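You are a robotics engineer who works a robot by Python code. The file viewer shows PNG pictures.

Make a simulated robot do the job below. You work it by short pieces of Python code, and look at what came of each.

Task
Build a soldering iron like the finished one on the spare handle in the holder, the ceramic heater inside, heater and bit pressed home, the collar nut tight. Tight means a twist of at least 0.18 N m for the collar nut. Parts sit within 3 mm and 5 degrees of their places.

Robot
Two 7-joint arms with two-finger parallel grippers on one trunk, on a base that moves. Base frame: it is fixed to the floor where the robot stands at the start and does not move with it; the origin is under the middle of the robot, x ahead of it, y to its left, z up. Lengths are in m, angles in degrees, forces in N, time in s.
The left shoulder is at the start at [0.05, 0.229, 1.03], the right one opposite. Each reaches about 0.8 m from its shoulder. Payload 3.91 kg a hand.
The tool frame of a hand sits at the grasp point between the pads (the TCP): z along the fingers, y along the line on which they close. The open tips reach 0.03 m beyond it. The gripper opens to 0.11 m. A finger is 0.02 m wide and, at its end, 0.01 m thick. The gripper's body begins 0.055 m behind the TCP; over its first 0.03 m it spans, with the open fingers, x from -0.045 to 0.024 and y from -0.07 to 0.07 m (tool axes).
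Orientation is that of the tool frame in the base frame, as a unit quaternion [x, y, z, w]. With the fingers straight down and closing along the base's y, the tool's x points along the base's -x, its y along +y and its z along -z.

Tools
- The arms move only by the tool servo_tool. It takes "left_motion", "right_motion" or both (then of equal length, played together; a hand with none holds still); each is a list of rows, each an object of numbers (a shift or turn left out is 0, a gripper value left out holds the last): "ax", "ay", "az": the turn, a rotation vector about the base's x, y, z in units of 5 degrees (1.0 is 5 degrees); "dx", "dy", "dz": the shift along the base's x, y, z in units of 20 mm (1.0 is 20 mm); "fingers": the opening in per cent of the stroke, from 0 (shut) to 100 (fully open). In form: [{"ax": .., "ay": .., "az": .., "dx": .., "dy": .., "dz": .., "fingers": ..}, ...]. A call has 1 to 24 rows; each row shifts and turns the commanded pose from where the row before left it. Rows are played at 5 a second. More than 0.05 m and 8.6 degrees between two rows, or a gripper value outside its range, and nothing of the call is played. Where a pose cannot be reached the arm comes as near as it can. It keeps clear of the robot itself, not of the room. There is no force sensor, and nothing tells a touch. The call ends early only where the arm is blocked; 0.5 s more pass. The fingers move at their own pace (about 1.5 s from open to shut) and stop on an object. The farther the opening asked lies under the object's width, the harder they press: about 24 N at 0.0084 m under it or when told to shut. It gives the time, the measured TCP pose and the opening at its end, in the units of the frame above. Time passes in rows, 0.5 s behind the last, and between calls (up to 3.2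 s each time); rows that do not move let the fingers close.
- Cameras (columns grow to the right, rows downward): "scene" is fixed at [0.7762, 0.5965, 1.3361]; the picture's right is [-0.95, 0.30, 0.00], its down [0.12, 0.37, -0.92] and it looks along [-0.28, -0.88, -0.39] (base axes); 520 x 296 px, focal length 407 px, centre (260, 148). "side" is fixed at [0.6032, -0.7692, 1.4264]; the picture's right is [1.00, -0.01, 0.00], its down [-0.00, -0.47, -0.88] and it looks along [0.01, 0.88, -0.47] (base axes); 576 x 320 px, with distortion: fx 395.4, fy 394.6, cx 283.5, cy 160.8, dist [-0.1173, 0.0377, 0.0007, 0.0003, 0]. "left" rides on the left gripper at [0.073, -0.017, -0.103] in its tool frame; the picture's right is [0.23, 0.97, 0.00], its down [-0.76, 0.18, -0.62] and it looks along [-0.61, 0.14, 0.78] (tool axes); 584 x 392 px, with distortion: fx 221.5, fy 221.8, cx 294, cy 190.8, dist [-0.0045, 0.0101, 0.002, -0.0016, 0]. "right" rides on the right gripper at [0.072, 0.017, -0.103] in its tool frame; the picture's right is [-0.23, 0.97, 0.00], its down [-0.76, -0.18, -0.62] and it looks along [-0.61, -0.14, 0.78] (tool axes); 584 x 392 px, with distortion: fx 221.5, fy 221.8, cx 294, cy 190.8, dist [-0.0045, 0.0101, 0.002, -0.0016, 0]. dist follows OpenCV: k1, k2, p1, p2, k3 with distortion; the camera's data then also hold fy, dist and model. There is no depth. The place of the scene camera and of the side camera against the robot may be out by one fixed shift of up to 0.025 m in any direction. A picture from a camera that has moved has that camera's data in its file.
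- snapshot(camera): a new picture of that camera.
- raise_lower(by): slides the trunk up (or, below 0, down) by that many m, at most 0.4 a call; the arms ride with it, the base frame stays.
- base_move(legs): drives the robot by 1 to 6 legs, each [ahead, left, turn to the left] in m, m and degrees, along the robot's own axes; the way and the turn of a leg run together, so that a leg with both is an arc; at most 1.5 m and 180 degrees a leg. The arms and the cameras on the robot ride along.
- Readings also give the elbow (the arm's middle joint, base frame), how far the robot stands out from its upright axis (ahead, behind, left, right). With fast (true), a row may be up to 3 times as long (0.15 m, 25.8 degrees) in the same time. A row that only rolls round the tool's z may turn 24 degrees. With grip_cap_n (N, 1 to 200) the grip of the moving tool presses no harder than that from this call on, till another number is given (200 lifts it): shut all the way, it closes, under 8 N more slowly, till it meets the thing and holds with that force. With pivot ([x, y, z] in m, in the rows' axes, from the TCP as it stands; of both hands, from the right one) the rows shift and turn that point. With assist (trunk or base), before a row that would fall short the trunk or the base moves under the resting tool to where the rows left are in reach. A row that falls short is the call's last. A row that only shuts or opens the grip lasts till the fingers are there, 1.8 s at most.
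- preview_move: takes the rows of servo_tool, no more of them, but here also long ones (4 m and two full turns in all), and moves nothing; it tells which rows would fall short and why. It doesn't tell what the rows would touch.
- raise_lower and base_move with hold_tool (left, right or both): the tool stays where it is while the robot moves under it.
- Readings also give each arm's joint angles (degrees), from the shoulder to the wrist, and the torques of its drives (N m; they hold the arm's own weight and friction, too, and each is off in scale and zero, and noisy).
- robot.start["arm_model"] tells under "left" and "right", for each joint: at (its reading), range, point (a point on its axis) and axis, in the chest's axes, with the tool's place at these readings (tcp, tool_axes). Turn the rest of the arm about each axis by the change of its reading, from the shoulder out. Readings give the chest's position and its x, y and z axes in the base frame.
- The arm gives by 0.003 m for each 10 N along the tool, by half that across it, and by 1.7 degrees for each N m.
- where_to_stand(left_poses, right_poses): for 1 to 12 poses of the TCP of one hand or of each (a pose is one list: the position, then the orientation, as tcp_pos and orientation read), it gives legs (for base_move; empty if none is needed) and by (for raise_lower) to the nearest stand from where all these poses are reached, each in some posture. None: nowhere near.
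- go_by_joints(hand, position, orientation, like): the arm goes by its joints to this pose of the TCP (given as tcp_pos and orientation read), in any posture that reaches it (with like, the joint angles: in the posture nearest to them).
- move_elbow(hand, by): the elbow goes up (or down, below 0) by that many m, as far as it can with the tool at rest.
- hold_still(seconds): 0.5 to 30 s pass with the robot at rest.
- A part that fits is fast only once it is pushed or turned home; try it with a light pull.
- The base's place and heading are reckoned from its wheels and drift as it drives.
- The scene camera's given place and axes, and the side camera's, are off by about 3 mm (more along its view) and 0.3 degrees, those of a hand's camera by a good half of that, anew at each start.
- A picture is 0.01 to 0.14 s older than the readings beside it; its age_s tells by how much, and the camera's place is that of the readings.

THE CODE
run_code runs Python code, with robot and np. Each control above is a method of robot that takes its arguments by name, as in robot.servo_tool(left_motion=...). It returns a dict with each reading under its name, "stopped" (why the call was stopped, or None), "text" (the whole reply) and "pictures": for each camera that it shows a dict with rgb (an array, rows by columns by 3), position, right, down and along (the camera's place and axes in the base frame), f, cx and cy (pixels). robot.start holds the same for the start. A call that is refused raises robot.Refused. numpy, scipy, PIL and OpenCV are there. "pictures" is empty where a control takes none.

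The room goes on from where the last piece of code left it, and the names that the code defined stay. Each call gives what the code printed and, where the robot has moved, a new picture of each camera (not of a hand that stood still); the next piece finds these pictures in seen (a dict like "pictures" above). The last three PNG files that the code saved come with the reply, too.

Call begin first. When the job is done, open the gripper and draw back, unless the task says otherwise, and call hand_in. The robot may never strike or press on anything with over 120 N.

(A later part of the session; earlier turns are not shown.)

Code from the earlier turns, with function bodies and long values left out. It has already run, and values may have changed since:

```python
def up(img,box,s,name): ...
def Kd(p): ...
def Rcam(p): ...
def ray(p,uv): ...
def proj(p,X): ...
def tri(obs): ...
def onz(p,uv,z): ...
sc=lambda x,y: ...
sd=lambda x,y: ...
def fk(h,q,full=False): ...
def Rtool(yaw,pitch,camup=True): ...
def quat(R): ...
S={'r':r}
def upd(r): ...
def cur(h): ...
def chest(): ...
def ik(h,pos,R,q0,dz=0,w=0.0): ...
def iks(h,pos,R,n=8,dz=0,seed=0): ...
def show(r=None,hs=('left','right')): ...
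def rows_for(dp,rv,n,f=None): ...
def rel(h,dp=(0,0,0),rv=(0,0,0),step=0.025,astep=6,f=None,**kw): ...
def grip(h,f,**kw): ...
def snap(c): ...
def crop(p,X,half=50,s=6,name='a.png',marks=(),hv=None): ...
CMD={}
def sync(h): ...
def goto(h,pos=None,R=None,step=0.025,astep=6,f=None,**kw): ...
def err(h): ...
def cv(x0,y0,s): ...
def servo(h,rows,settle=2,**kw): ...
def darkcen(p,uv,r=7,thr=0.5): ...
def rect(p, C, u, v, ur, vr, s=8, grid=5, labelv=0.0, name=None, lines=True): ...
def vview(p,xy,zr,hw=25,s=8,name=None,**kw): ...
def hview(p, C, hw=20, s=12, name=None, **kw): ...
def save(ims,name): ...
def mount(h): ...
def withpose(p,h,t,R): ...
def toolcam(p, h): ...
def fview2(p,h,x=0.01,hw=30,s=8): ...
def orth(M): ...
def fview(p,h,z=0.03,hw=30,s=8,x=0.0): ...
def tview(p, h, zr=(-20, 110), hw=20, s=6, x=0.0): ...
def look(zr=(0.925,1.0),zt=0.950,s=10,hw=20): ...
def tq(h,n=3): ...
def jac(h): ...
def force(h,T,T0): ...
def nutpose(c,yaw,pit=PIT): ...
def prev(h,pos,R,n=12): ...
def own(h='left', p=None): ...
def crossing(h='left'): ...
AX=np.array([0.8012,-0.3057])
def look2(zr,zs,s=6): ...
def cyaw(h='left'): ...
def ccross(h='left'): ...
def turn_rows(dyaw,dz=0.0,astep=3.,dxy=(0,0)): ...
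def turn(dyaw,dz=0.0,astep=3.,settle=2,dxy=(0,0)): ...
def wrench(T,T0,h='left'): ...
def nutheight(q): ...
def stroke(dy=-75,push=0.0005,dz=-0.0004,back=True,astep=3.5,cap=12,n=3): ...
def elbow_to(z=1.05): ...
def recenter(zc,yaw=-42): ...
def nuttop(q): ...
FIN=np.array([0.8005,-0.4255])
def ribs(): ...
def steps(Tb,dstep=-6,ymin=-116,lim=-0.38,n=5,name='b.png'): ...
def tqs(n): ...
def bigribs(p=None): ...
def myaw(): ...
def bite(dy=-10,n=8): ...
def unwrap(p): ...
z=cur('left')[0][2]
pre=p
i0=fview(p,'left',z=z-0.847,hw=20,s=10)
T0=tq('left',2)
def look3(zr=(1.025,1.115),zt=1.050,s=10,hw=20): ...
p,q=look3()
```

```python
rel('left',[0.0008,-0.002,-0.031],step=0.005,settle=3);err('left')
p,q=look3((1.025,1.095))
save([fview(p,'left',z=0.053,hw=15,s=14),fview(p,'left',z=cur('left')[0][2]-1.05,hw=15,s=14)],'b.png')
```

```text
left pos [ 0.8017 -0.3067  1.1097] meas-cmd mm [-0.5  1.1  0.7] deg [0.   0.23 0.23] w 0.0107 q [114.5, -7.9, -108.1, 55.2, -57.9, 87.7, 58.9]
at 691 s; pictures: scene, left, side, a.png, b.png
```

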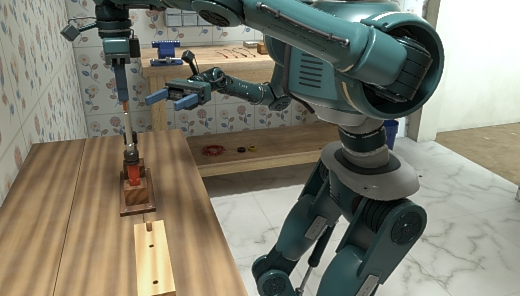

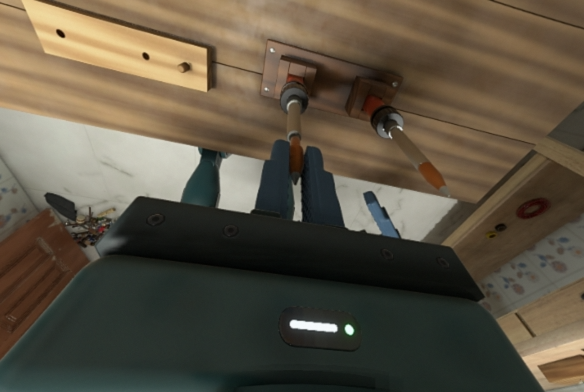

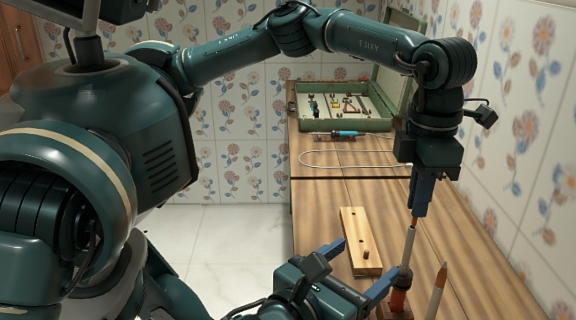

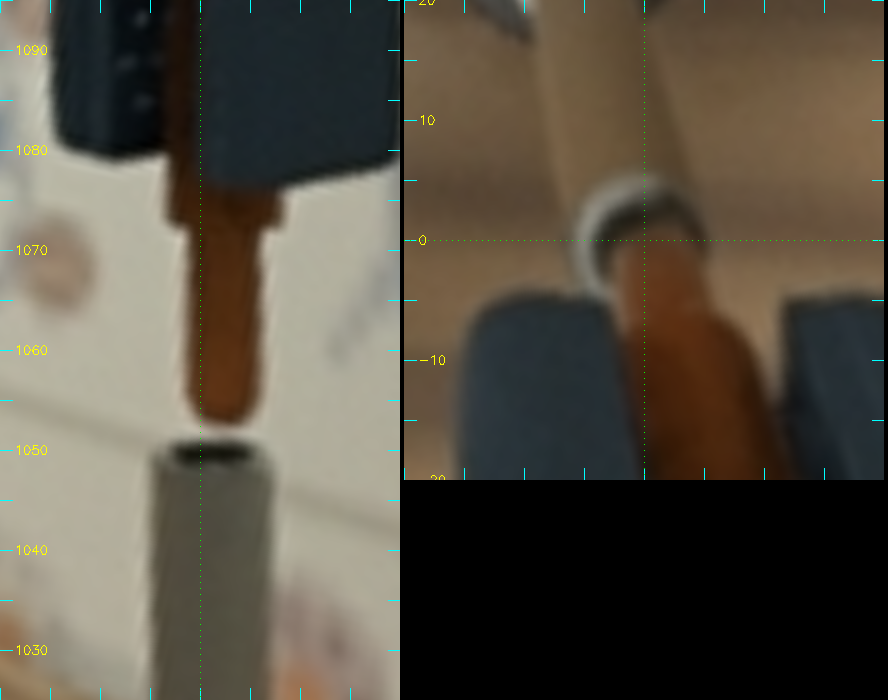

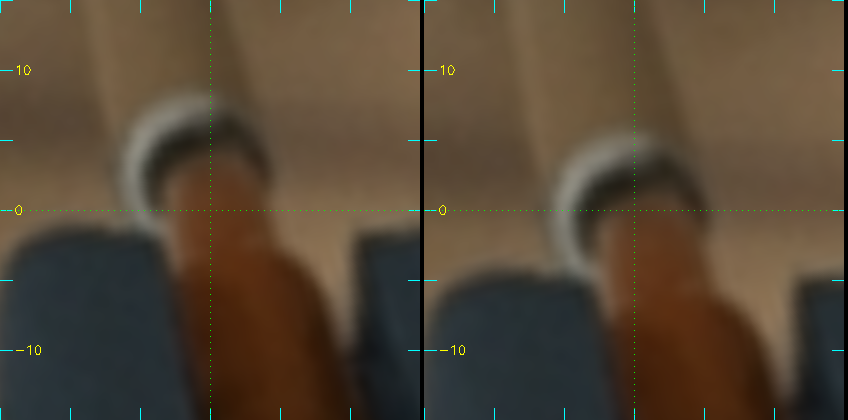

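```python
rel('left',[-0.0007,0.0007,-0.001],settle=3);T0=tq('left',3);err('left')
ims=[vview(snap('right'),AX,(1.03,1.09),s=8,hw=12)]
for i in range(4):
    rel('left',[0,0,-0.002],step=0.001,settle=1);f=force('left',tq('left',2),T0);print(i,CMD['left'][0][2].round(4),cur('left')[0],f.round(1))
    ims.append(vview(snap('right'),AX,(1.03,1.09),s=8,hw=12))
    if f[2]<-3: break
save(ims,'a.png')
```

```text
left pos [ 0.8017 -0.3065  1.1077] meas-cmd mm [ 0.2  0.6 -0.3] deg [0.   0.23 0.23] w 0.0107 q [114.5, -7.7, -108.1, 55.7, -57.9, 87.4, 59.2]
0 1.106 [ 0.8012 -0.306   1.1057] [ 0.1  0.3 -0.2]
1 1.104 [ 0.8015 -0.3061  1.1045] [-0.   0.1  0.2]
2 1.102 [ 0.8019 -0.3055  1.1026] [-0.1  0.1 -0.1]
3 1.1 [ 0.8027 -0.3067  1.1009] [ 0.1  0.2 -0.3]
at 698 s; pictures: scene, left, side, a.png
```

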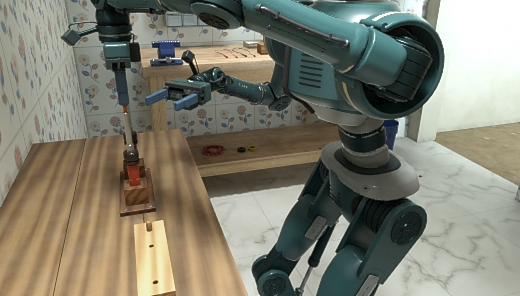

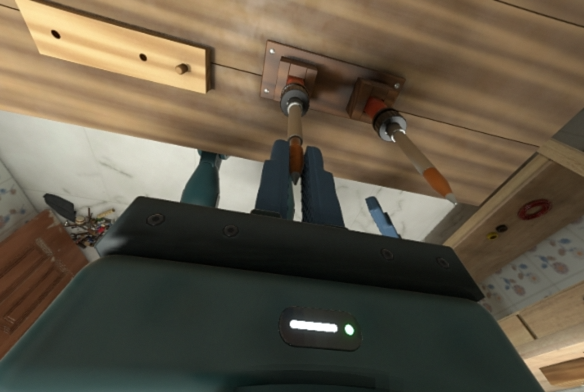

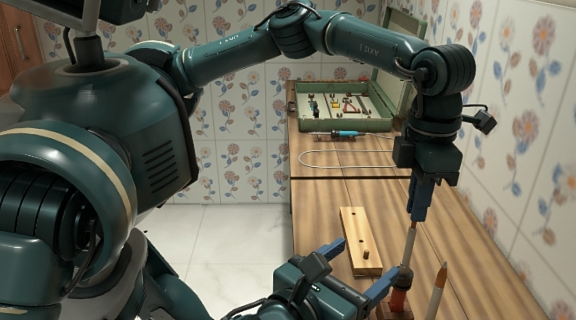

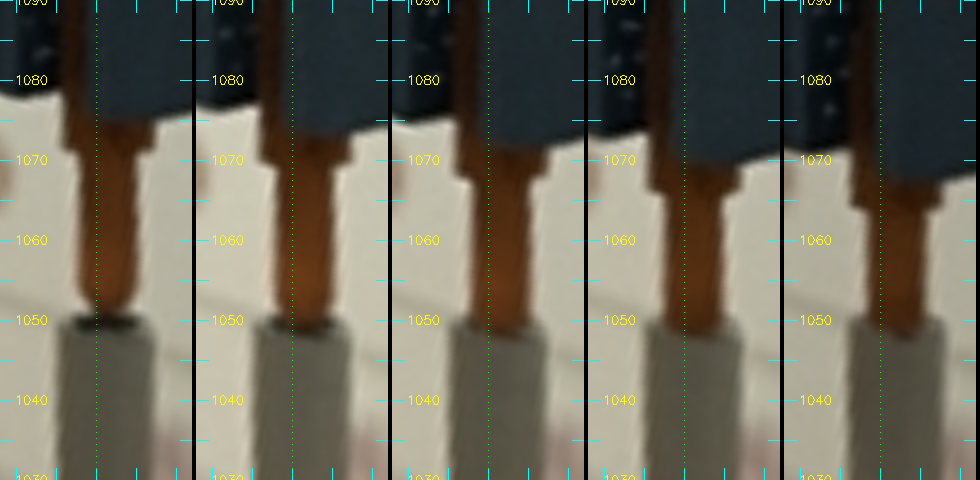

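```python
rel('left',[-0.0003,0.0003,0]);ims=[]
for i in range(16):
    rel('left',[0,0,-0.003 if i<4 else -0.0015],step=0.001,settle=1);f=force('left',tq('left',2),T0);print(i,CMD['left'][0][2].round(4),cur('left')[0],f.round(1))
    ims.append(vview(snap('right'),AX,(1.03,1.08),s=8,hw=11))
    if f[2]<-19: break
save(ims[3::2]+[ims[-1]],'a.png')
```

```text
0 1.097 [ 0.8018 -0.3059  1.0992] [ 0.1  0.3 -2.7]
1 1.094 [ 0.8004 -0.3053  1.0944] [-0.3  0.1 -2.6]
2 1.091 [ 0.8007 -0.3049  1.0931] [-0.2 -0.1 -4. ]
3 1.088 [ 0.8005 -0.3063  1.0916] [-0.3  0.3 -7.5]
4 1.0865 [ 0.8005 -0.3061  1.0913] [-0.2  0.2 -8.4]
5 1.085 [ 0.8004 -0.3051  1.0914] [-0.1  0.2 -9.6]
6 1.0835 [ 0.8018 -0.3056  1.0871] [-0.1  0.3 -8.2]
7 1.082 [ 0.8018 -0.3048  1.0874] [-0.1 -0.2 -8.3]
8 1.0805 [ 0.8021 -0.305   1.085 ] [ 0.2  0.1 -9. ]
9 1.079 [ 0.802  -0.3049  1.0849] [  0.2   0.1 -13.9]
10 1.0775 [ 0.802  -0.3048  1.0848] [  0.3   0.  -15.6]
11 1.076 [ 0.8021 -0.3047  1.0847] [  0.3   0.1 -17.3]
12 1.0745 [ 0.8013 -0.3049  1.0829] [  0.2  -0.1 -19.1]
at 716 s; pictures: scene, left, side, a.png
```

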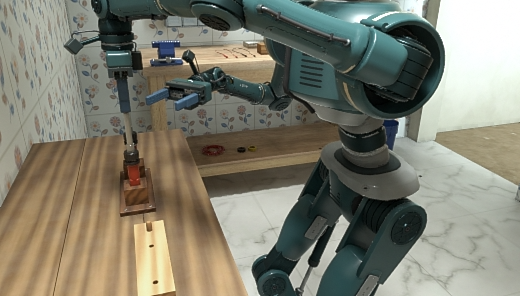

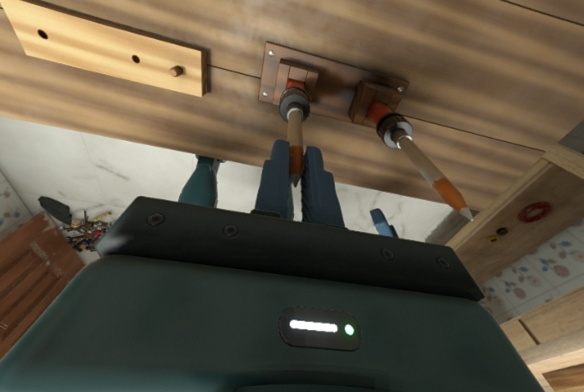

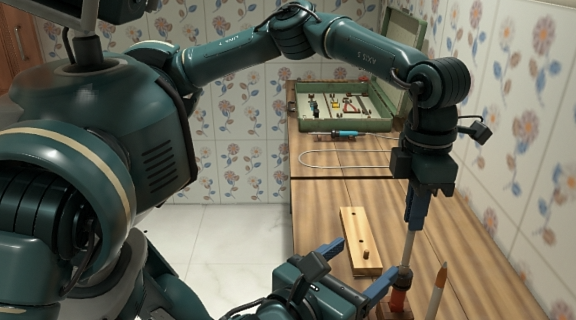

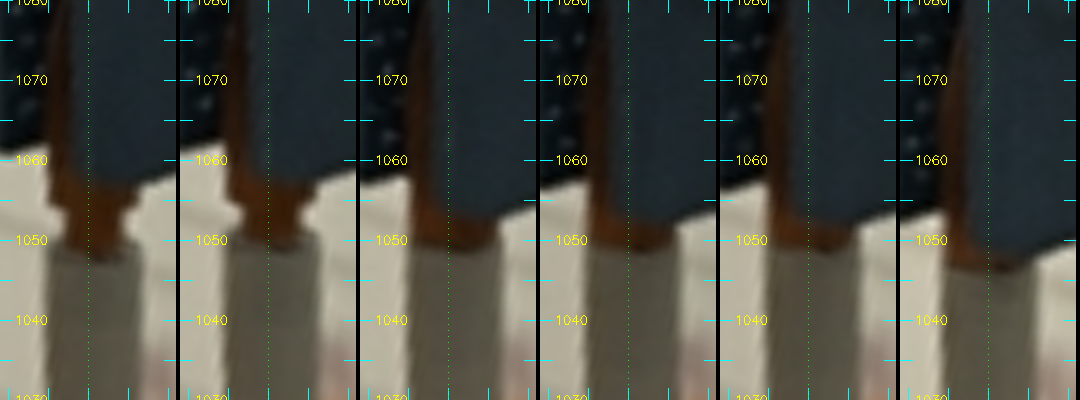

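```python
ims=[vview(snap('right'),AX,(0.92,1.09),s=5,hw=20)]
for i in range(12):
    rel('left',[0,0,0.002 if i<4 else 0.001],step=0.001,settle=1);f=force('left',tq('left',2),T0);print(i,CMD['left'][0][2].round(4),cur('left')[0],f.round(1))
    if f[2]>-0.6: break
ims.append(vview(snap('right'),AX,(0.92,1.09),s=5,hw=20))
rel('left',[0,0,0.004],step=0.001,settle=2);f=force('left',tq('left',2),T0);print('pull',cur('left')[0],f.round(1))
ims.append(vview(snap('right'),AX,(0.92,1.09),s=5,hw=20))
for i in range(8):
    rel('left',[0,0,-0.002],step=0.001,settle=1);f=force('left',tq('left',2),T0);print(i,CMD['left'][0][2].round(4),cur('left')[0],f.round(1))
    if f[2]<-11: break
ims.append(vview(snap('right'),AX,(0.92,1.09),s=5,hw=20));save(ims,'a.png')
```

```text
0 1.0765 [ 0.8014 -0.3048  1.0828] [  0.1  -0.  -15.8]
1 1.0785 [ 0.8015 -0.3047  1.0827] [  0.    0.2 -11.9]
2 1.0805 [ 0.8007 -0.306   1.0828] [-0.1 -0.2 -8.8]
3 1.0825 [ 0.8008 -0.3058  1.0828] [-0.2  0.1 -5. ]
4 1.0835 [ 0.8009 -0.3057  1.0828] [-0.2  0.3 -3.1]
5 1.0845 [ 0.8011 -0.3056  1.0833] [-0.4 -0.   1.7]
pull [ 0.8009 -0.306   1.0873] [0.1 0.4 1.1]
0 1.0865 [ 0.8013 -0.305   1.0863] [-0.1  0.   1.5]
1 1.0845 [ 0.8016 -0.3039  1.0838] [-0.   0.   1.5]
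2 1.0825 [ 0.8015 -0.304   1.0838] [-0.1 -0.1 -2.6]
3 1.0805 [ 0.8013 -0.304   1.0837] [ 0.1  0.1 -6.4]
4 1.0785 [ 0.8011 -0.304   1.0837] [  0.1  -0.  -10.1]
5 1.0765 [ 0.8007 -0.3047  1.0833] [  0.2  -0.3 -13.6]
at 733 s; pictures: scene, side, a.png
```

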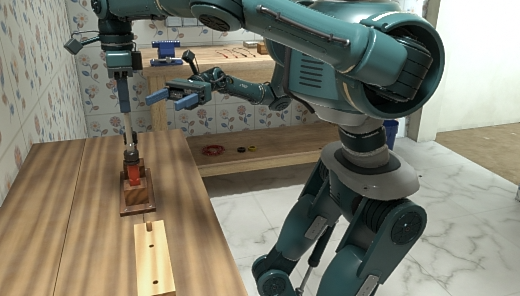

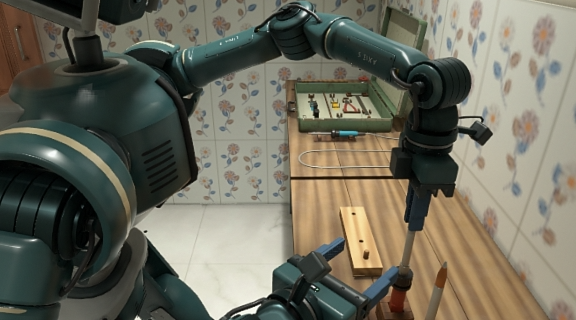

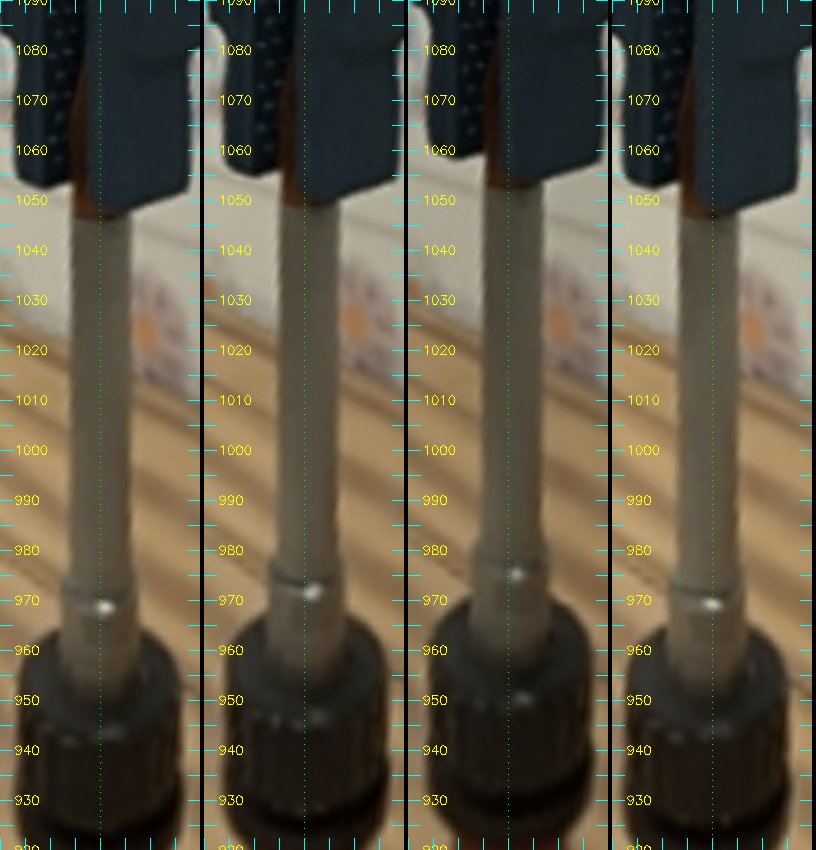

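```python
rel('left',[0,0,0.006],step=0.002);grip('left',45,settle=2)
rel('left',[0,0,0.075],step=0.012);err('left')
goto('left',[0.72,-0.10,1.20],Rtool(0,90),f=100);err('left')
goto('right',[0.685,-0.40,1.035],Rtool(45,3),f=100);qa=snap('right')
goto('right',[0.68,-0.52,1.035],Rtool(45,3));goto('right',[0.685,-0.52,1.035],Rtool(45,3));qb=snap('right');err('right')
save([vview(qa,AX,(0.87,1.10),s=4.5,hw=30),vview(qb,FIN,(0.87,1.10),s=4.5,hw=30)],'a.png')
s=snap('scene');up(s['rgb'],(90,70,200,296),4,'b.png')
```

```text
left pos [ 0.8003 -0.3055  1.1582] meas-cmd mm [-0.9  1.3  0.7] deg [-0.11  0.    0.23] w 0.0491 q [118.5, -9.3, -106.8, 50.2, -55.1, 92.9, 56.6]
left pos [ 0.7214 -0.0972  1.1999] meas-cmd mm [ 1.4  2.8 -0.1] deg [-0.    0.    0.23] w 0.1102 q [132.1, 32.4, -106.7, 96.6, -54.6, 93.7, 60.6]
right pos [ 0.6868 -0.5203  1.035 ] meas-cmd mm [ 1.8 -0.3  0. ] deg [-0.18 -0.18 -0.17] w 0.1102 q [-27.9, 41.8, 28.6, 125.5, -62.2, 43.3, -62.9]
at 744 s; pictures: scene, right, left, side, a.png, b.png
```

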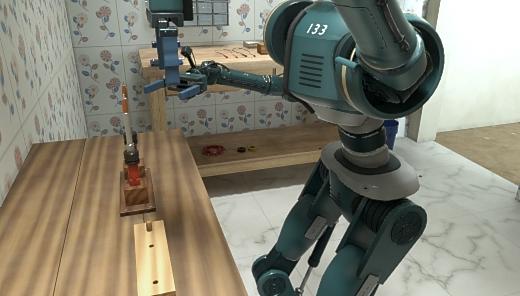

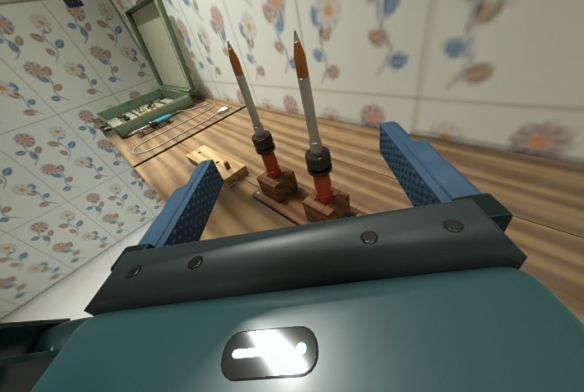

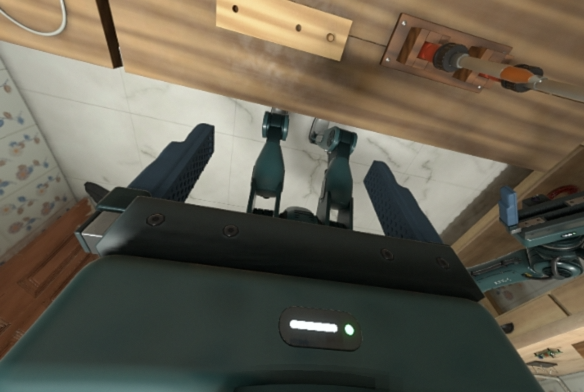

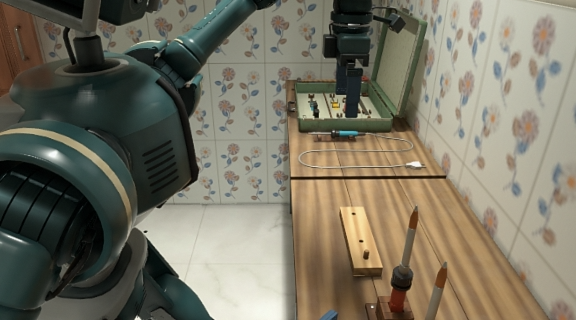

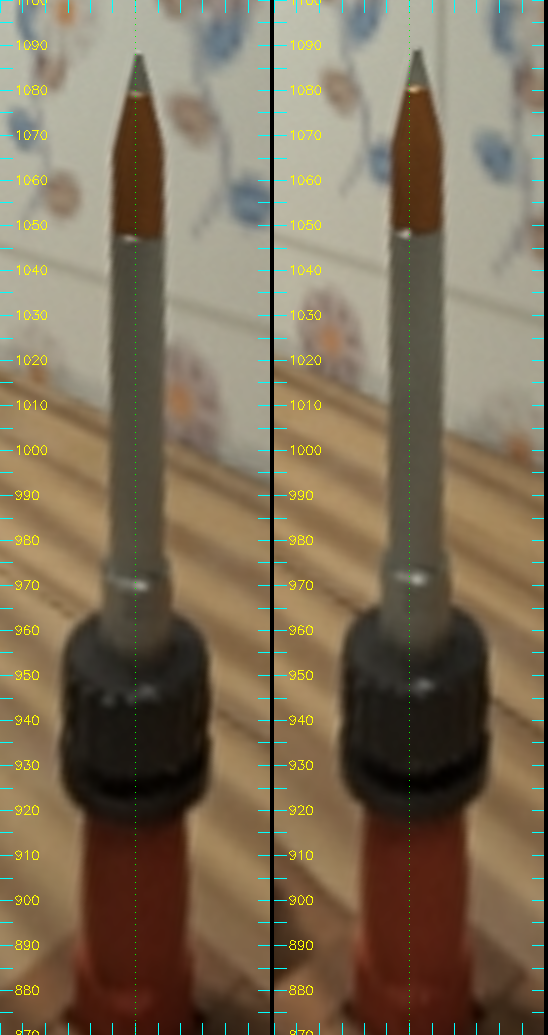

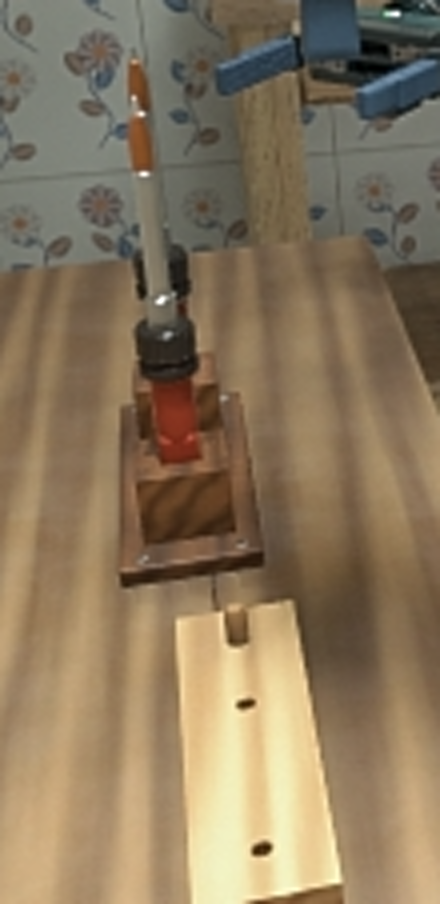

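```python
goto('right',[0.66,-0.62,1.08],Rtool(30,5));upd(robot.hold_still(seconds=2));show()
```

```text
left [ 0.7214 -0.0973  1.1999] z [ 0.002  0.002 -1.   ] y [ 0.004 -1.    -0.002] w 0.1102 q [132.1, 32.3, -106.7, 96.6, -54.6, 93.7, 60.6] tq [11.18, -0.86, 5.54, -2.92, 0.04, -0.04, -0.01]
right [ 0.6593 -0.6193  1.0791] z [ 0.864  0.496 -0.092] y [ 0.498 -0.867 -0.001] w 0.1102 q [-38.8, 40.0, 52.2, 126.7, -62.8, 44.5, -52.0] tq [0.54, 6.84, 4.3, 3.56, 0.51, -0.49, 0.03]
t 747.0 chest [0.3008, -0.2237, 1.1806] stopped None
at 747 s; pictures: scene, right, side
```

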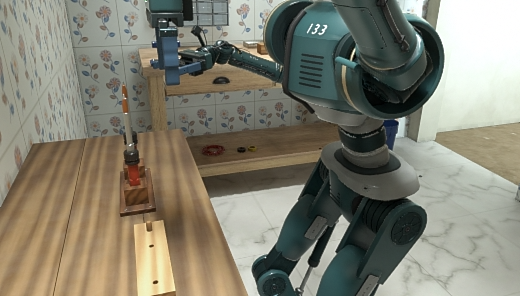

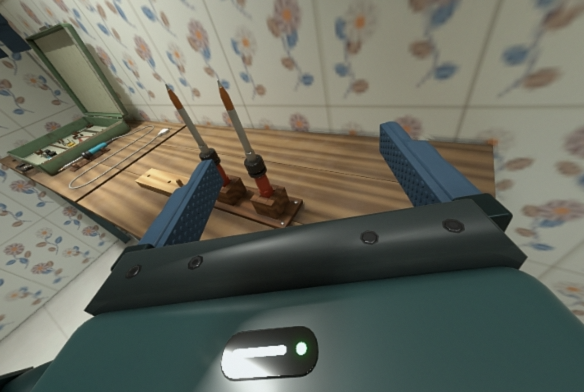

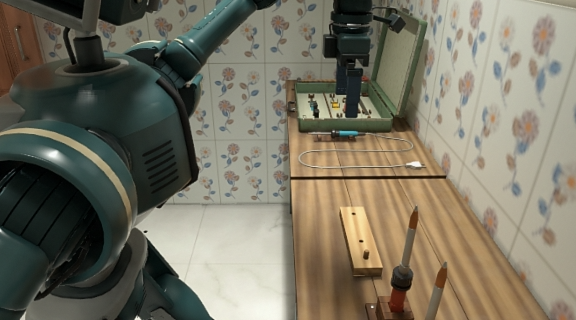

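Request:
hand_in()

```text
Handed in.
```

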